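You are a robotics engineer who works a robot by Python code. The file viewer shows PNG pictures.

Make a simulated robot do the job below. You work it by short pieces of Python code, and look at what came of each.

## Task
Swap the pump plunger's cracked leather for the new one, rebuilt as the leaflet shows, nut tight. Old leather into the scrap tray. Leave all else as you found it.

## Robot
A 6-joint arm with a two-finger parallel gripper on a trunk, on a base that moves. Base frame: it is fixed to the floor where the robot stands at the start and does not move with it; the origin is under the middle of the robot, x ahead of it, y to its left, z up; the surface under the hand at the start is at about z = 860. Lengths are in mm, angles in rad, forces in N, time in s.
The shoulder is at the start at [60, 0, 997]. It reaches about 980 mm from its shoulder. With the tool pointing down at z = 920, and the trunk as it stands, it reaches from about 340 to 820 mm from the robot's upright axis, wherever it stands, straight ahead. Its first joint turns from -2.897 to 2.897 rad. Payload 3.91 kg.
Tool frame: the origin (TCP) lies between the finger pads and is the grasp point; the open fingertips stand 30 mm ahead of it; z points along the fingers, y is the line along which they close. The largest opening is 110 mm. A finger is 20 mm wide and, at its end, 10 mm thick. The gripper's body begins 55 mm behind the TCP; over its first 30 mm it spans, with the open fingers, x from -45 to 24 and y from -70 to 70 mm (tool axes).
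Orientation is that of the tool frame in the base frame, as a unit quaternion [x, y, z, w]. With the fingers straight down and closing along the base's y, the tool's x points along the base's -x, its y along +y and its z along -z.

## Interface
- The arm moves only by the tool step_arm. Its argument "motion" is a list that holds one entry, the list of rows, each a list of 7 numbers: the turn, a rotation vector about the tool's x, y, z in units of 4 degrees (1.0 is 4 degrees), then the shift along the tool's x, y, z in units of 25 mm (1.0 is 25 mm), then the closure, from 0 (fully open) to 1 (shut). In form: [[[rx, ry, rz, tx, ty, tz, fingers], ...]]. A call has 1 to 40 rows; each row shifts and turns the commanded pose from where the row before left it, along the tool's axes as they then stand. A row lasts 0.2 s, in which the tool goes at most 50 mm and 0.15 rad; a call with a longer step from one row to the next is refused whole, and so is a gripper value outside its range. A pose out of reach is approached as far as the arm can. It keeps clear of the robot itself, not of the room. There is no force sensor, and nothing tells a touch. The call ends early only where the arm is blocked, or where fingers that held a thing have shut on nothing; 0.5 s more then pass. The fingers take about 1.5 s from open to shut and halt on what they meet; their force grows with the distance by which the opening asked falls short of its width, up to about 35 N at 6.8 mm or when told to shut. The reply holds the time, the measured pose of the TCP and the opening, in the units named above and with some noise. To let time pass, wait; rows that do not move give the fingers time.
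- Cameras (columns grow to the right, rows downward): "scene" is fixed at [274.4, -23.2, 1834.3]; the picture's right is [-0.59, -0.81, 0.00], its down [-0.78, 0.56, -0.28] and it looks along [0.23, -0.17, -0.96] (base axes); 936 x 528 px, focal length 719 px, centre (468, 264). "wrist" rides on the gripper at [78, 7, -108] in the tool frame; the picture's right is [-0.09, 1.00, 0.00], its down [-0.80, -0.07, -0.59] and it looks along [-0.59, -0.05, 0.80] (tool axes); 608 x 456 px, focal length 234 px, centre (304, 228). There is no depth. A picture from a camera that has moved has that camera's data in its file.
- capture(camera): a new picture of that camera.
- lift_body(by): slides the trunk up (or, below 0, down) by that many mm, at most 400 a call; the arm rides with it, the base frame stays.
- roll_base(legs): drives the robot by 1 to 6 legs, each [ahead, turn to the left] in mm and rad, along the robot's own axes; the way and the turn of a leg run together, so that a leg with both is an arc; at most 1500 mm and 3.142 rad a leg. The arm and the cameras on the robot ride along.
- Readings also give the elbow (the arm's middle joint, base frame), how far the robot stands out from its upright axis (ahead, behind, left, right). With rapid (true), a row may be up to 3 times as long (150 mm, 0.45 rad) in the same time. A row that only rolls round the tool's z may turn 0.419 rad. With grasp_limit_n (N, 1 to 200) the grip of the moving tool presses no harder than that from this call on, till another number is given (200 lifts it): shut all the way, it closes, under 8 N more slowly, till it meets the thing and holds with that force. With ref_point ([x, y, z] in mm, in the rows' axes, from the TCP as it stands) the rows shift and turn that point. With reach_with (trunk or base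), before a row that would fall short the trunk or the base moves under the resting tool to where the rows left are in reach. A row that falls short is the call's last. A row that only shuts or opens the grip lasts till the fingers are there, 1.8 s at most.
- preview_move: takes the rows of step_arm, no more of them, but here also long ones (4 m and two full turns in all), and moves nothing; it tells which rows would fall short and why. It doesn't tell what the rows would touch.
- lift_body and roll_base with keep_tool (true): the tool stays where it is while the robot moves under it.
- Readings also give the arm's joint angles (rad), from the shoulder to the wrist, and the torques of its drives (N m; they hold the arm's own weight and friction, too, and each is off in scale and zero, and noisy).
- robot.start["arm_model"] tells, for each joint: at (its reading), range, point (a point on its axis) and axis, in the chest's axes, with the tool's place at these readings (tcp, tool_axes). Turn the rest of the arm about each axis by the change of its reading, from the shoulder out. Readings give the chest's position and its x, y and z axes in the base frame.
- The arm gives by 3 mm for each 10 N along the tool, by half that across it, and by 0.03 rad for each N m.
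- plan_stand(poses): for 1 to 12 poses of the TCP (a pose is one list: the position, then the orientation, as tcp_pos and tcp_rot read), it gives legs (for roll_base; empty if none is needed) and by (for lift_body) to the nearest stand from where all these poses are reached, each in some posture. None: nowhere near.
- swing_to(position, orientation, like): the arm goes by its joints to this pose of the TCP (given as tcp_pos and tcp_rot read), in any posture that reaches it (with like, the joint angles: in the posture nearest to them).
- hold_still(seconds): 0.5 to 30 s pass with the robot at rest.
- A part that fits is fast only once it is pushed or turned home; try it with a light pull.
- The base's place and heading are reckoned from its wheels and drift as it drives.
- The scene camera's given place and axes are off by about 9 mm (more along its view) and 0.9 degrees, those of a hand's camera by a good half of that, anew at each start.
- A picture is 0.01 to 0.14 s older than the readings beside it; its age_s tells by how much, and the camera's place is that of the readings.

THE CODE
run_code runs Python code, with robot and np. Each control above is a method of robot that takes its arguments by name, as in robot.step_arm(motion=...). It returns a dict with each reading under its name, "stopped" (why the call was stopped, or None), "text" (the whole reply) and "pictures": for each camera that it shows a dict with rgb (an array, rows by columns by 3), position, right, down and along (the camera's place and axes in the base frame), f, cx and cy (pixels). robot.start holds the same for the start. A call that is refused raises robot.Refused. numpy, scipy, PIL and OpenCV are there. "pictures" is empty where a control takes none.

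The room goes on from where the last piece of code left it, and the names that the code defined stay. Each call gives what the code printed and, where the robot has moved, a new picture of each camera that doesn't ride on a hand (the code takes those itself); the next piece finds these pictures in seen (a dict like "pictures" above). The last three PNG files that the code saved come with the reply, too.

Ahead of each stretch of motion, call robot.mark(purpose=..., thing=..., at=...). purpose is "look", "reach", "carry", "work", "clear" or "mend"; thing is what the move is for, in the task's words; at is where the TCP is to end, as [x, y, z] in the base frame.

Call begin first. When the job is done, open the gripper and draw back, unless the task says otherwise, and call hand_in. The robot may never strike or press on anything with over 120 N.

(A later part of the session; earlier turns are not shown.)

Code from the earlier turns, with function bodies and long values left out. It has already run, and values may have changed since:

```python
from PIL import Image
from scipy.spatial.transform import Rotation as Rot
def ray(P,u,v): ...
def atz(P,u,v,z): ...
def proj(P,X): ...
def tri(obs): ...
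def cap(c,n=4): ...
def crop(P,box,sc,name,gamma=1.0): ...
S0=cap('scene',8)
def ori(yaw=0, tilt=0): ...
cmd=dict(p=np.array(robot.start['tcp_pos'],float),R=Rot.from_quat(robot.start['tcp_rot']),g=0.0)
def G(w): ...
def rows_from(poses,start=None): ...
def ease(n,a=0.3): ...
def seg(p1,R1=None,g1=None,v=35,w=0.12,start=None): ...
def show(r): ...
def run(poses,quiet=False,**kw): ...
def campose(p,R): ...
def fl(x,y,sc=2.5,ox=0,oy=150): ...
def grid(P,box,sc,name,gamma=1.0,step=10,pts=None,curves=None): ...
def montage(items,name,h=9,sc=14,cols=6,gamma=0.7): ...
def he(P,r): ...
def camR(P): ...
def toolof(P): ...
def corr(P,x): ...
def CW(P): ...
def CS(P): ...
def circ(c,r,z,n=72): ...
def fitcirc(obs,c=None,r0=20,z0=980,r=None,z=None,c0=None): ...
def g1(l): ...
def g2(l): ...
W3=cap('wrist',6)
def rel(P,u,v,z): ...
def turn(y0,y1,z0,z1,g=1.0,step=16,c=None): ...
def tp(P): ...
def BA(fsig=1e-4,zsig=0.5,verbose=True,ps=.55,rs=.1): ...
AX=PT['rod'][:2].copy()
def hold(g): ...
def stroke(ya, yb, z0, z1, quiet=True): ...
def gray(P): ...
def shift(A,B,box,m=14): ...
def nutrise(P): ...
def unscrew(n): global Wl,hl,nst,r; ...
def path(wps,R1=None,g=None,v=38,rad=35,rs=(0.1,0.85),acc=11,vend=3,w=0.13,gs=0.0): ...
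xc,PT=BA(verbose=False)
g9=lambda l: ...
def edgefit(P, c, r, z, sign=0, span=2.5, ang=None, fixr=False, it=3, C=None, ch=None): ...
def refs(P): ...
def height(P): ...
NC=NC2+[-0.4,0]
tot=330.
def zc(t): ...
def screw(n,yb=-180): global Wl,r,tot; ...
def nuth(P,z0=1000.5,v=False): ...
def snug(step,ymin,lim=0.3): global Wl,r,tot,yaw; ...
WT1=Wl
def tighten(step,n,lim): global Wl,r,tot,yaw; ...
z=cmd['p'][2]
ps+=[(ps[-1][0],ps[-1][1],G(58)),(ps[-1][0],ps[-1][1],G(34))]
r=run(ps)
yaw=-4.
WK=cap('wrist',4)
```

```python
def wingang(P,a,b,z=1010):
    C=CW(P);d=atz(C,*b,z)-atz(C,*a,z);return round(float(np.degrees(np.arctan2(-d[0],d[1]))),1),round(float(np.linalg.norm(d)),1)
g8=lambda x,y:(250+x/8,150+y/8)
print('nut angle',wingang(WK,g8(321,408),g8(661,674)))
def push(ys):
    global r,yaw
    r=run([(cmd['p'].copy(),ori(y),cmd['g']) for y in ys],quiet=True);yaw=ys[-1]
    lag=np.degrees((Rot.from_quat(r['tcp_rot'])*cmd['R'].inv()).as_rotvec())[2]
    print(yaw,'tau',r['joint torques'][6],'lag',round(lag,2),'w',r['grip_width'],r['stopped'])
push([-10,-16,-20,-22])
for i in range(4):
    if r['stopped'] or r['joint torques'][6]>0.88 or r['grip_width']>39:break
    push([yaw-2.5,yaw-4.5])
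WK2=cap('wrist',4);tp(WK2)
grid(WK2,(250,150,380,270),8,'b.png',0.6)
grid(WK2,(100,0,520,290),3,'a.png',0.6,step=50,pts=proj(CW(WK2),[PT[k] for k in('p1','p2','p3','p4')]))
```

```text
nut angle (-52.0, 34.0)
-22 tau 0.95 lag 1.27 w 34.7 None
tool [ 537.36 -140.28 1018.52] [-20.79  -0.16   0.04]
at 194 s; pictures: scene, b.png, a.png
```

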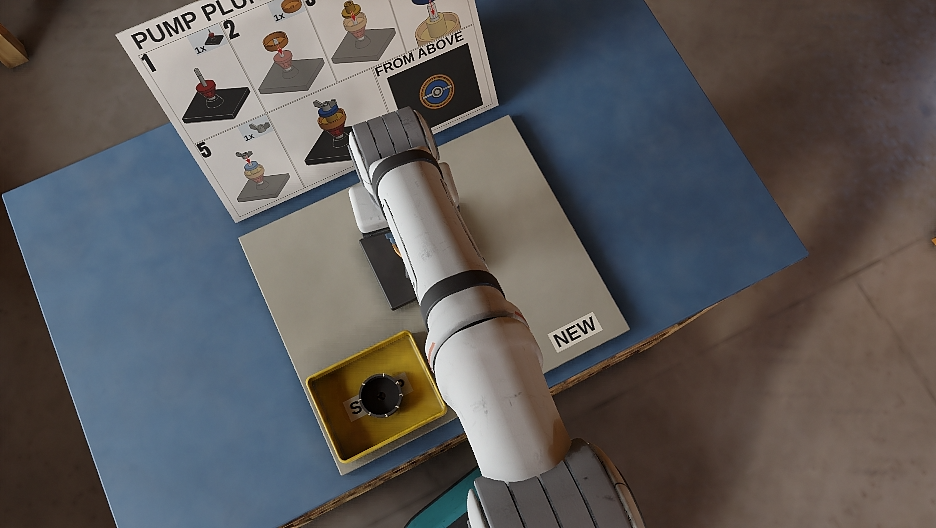

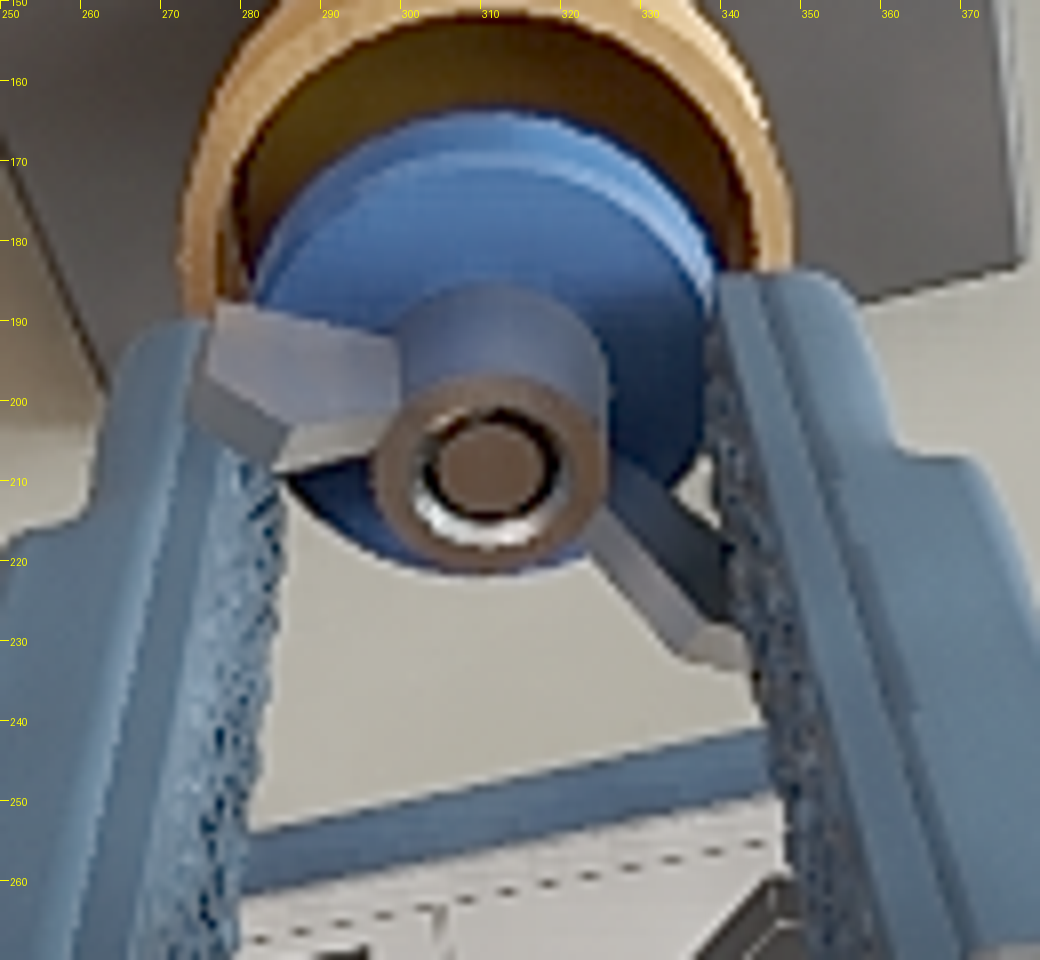

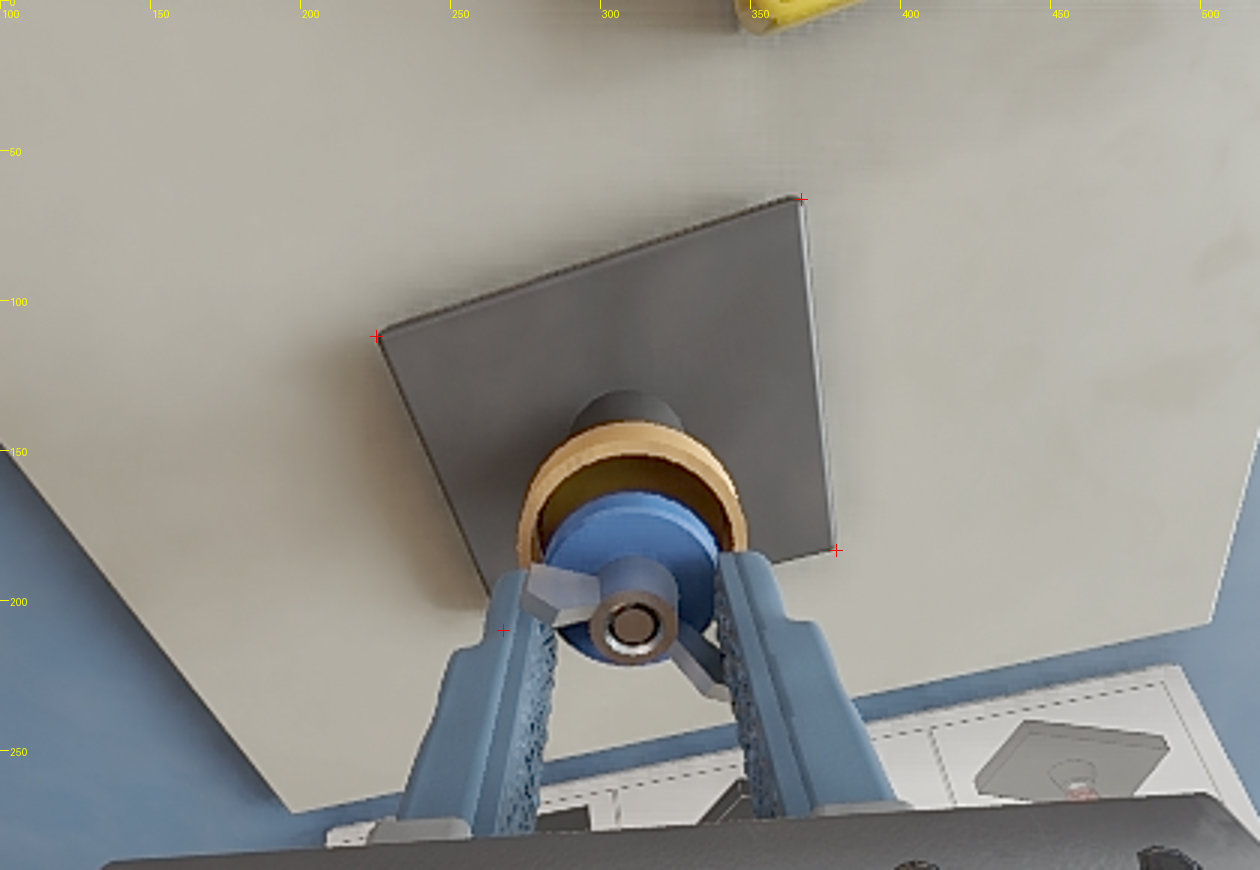

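```python
print('nut angle',wingang(WK2,g8(283,449),g8(688,632)),'hub top',nuth(WK2),nuth(WK),'at start',nuth(W3))
for P in (W3,WK2):
    a0=np.degrees(np.arctan2(*(P['position'][:2]-AX)[::-1]))
    print(edgefit(P,AX,4,999,-1,span=1.5,fixr=True),edgefit(P,AX,20,978.3,0,span=1.5,ang=a0+np.arange(-55,56,3),fixr=True),edgefit(P,AX,24.8,965.3,0,span=2,ang=a0+np.arange(-80,80,3)))
grid(W3,(250,130,380,250),6,'a.png',0.6);grid(WK,(250,130,380,250),6,'b.png',0.6)
```

```text
nut angle (-54.4, 33.4) hub top 1000.44 1000.35 at start 999.95
(array([ 537.96, -140.7 ]), 4.0, 0.05285916077592656) (array([ 538.19, -140.75]), 20.0, 0.05873877085952017) (array([ 537.74, -140.79]), 24.706466442280973, 0.06866126626152358)
(array([ 536.65, -139.98]), 4.0, 0.051749355183602797) (array([ 536.32, -139.92]), 20.0, 0.05394506683263245) (array([ 537.17, -139.96]), 24.640856097205038, 0.059333480337194544)
at 194 s; pictures: a.png, b.png
```

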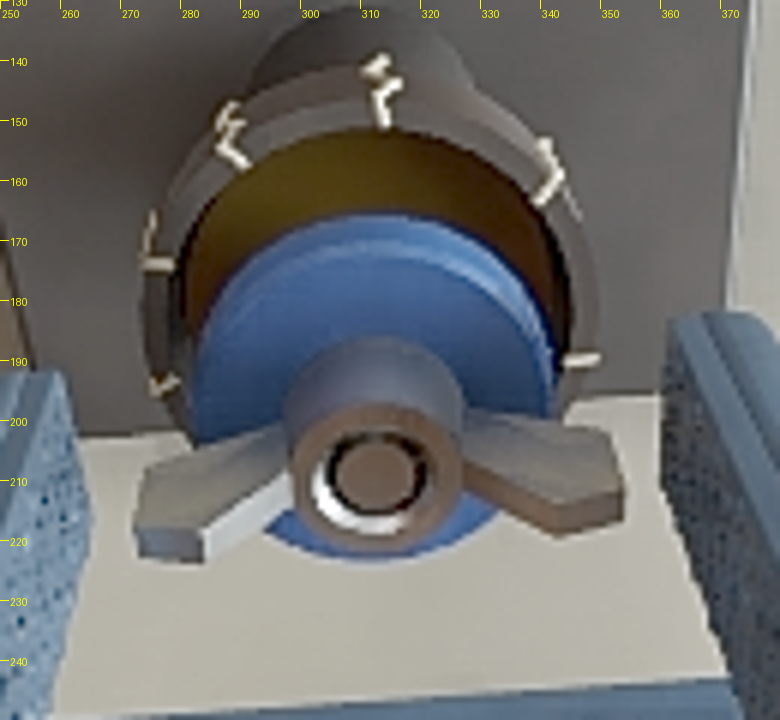

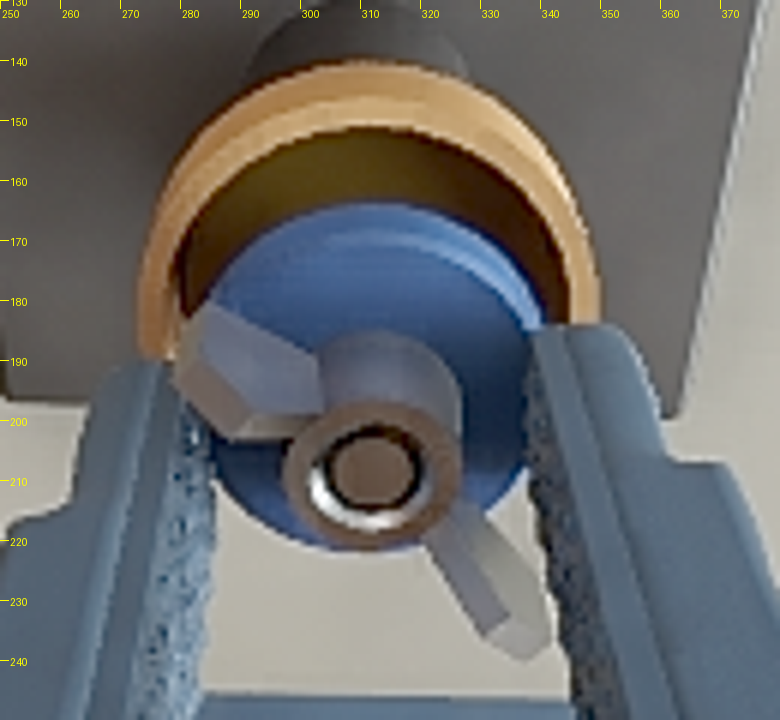

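```python
END=(440,-255,1110)
robot.mark(purpose='clear',thing='wing nut',at=list(END))
r=run([(cmd['p'].copy(),ori(-19),G(62)),(cmd['p'].copy(),ori(-19),G(62))])
if r['grip_width']>50:
    r=run(path([(*NC,1085),END],R1=ori(-5),rs=(0.3,0.95),g=0.0,rad=[(30,50)],v=32,acc=8))
WE=cap('wrist',6);SE=cap('scene',6)
grid(WE,(250,100,608,290),4,'a.png',0.7,step=50)
grid(SE,(280,190,500,470),4,'b.png',0.7,step=50)
d=np.abs(SE['rgb'].astype(int)-S0['rgb']).max(2);Image.fromarray(np.clip(d*3,0,255).astype(np.uint8)).save('c.png')
```

```text
t 195.0 pos [538.8, -138.2, 1018.3] err [ 0.92  1.76 -1.35] ypr [-19.11  -0.11   0.02] rerr [-0.02 -0.11 -0.11] w 62.2 stop None
   q [0.284, 0.3, 0.0, 1.77, 0.002, 1.068, 0.049] tau [0.98, -18.36, 0.28, -7.64, -0.2, 0.08, 0.18]
t 197.3 pos [439.7, -254.1, 1108.2] err [-0.3  0.9 -1.8] ypr [-5.04 -0.22  0.12] rerr [ 0.1  -0.23 -0.04] w 110.2 stop None
   q [0.592, 0.138, 0.0, 1.733, 0.003, 1.267, -0.504] tau [0.34, -14.99, 0.24, -8.35, -0.26, 0.15, 0.18]
at 197 s; pictures: scene, a.png, b.png, c.png
```

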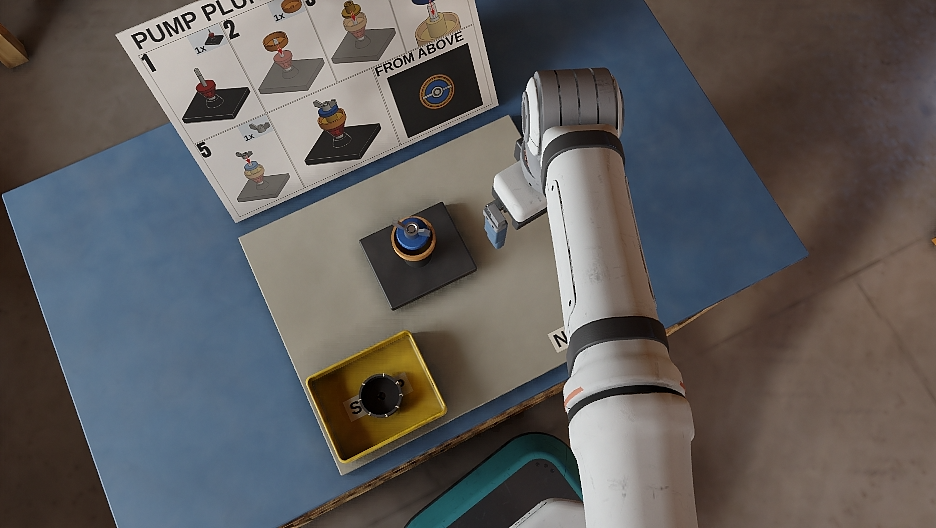

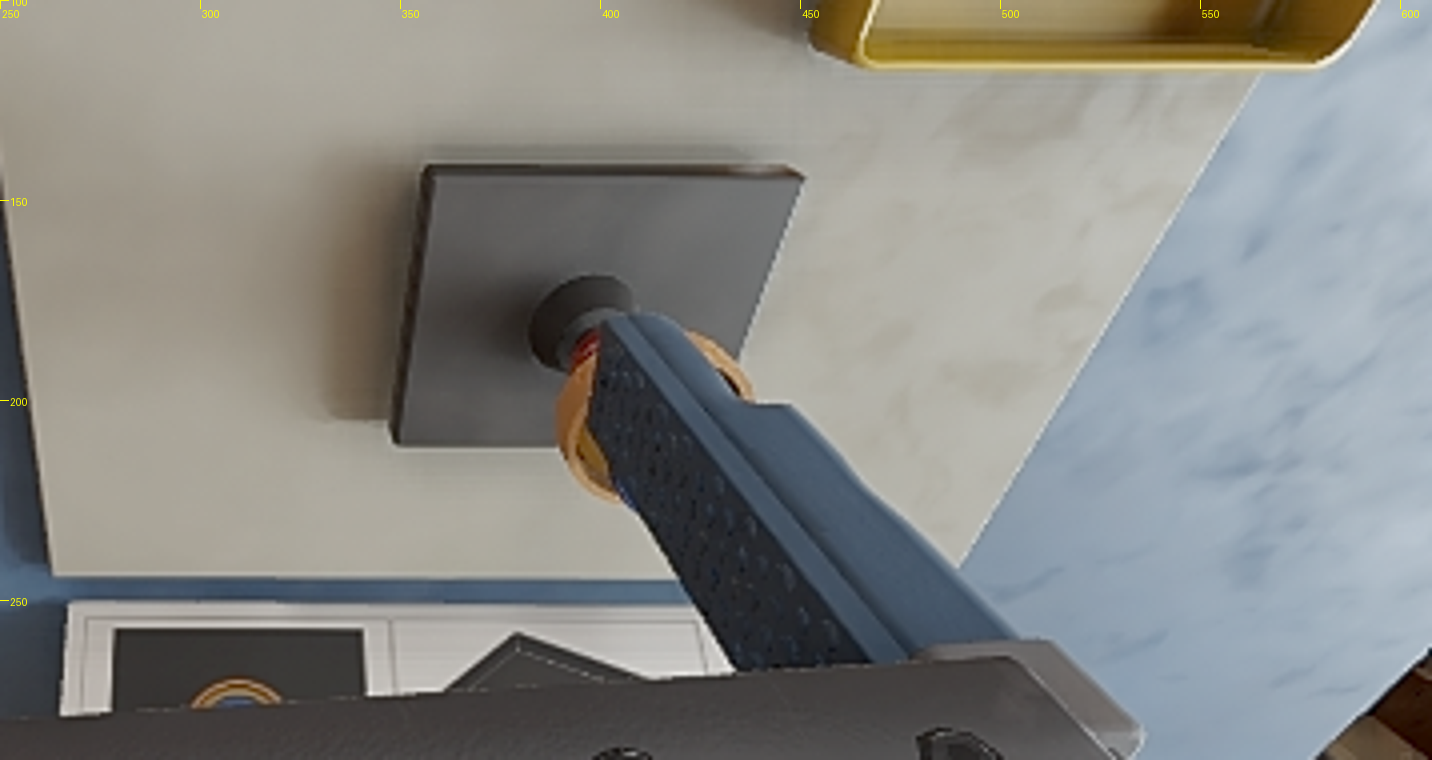

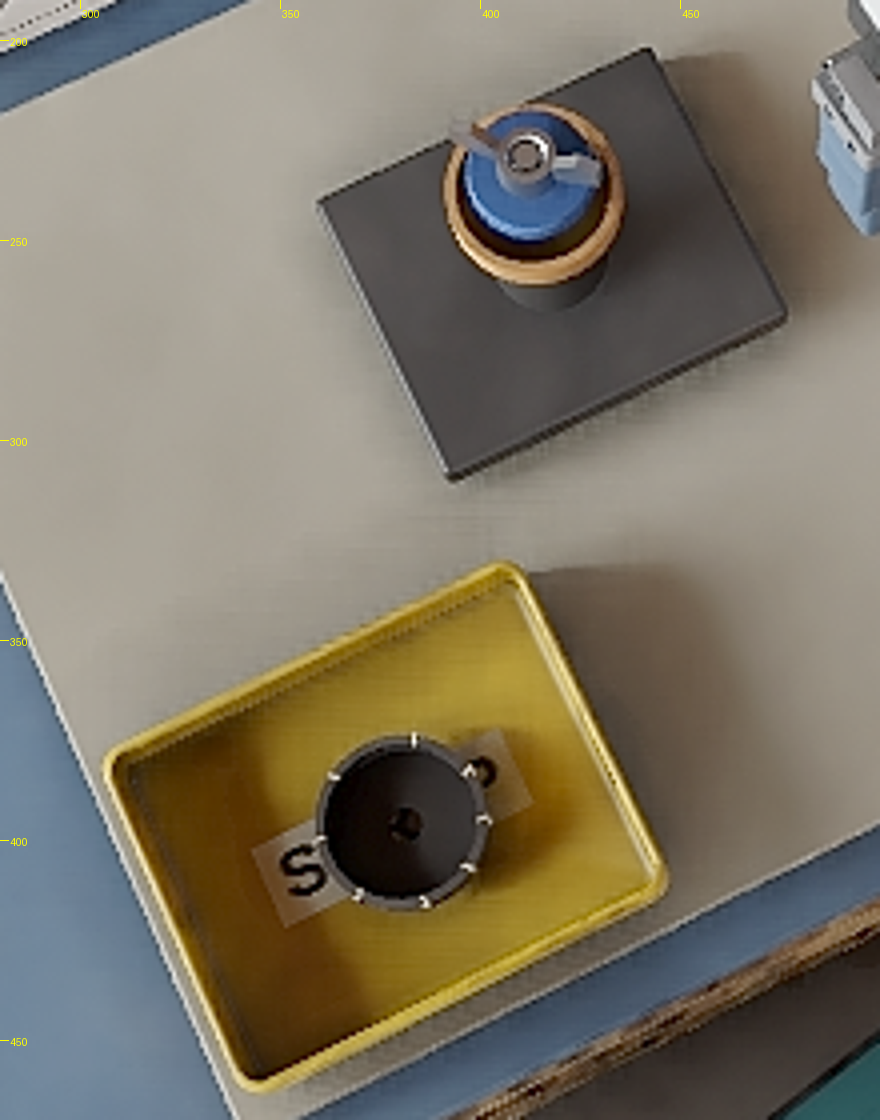

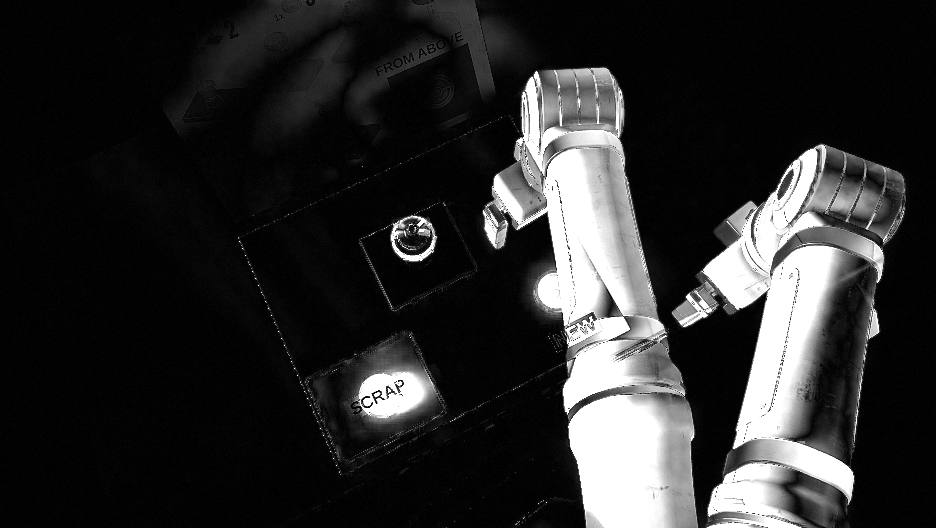

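Request:
hand_in()

```text
Handed in.
```

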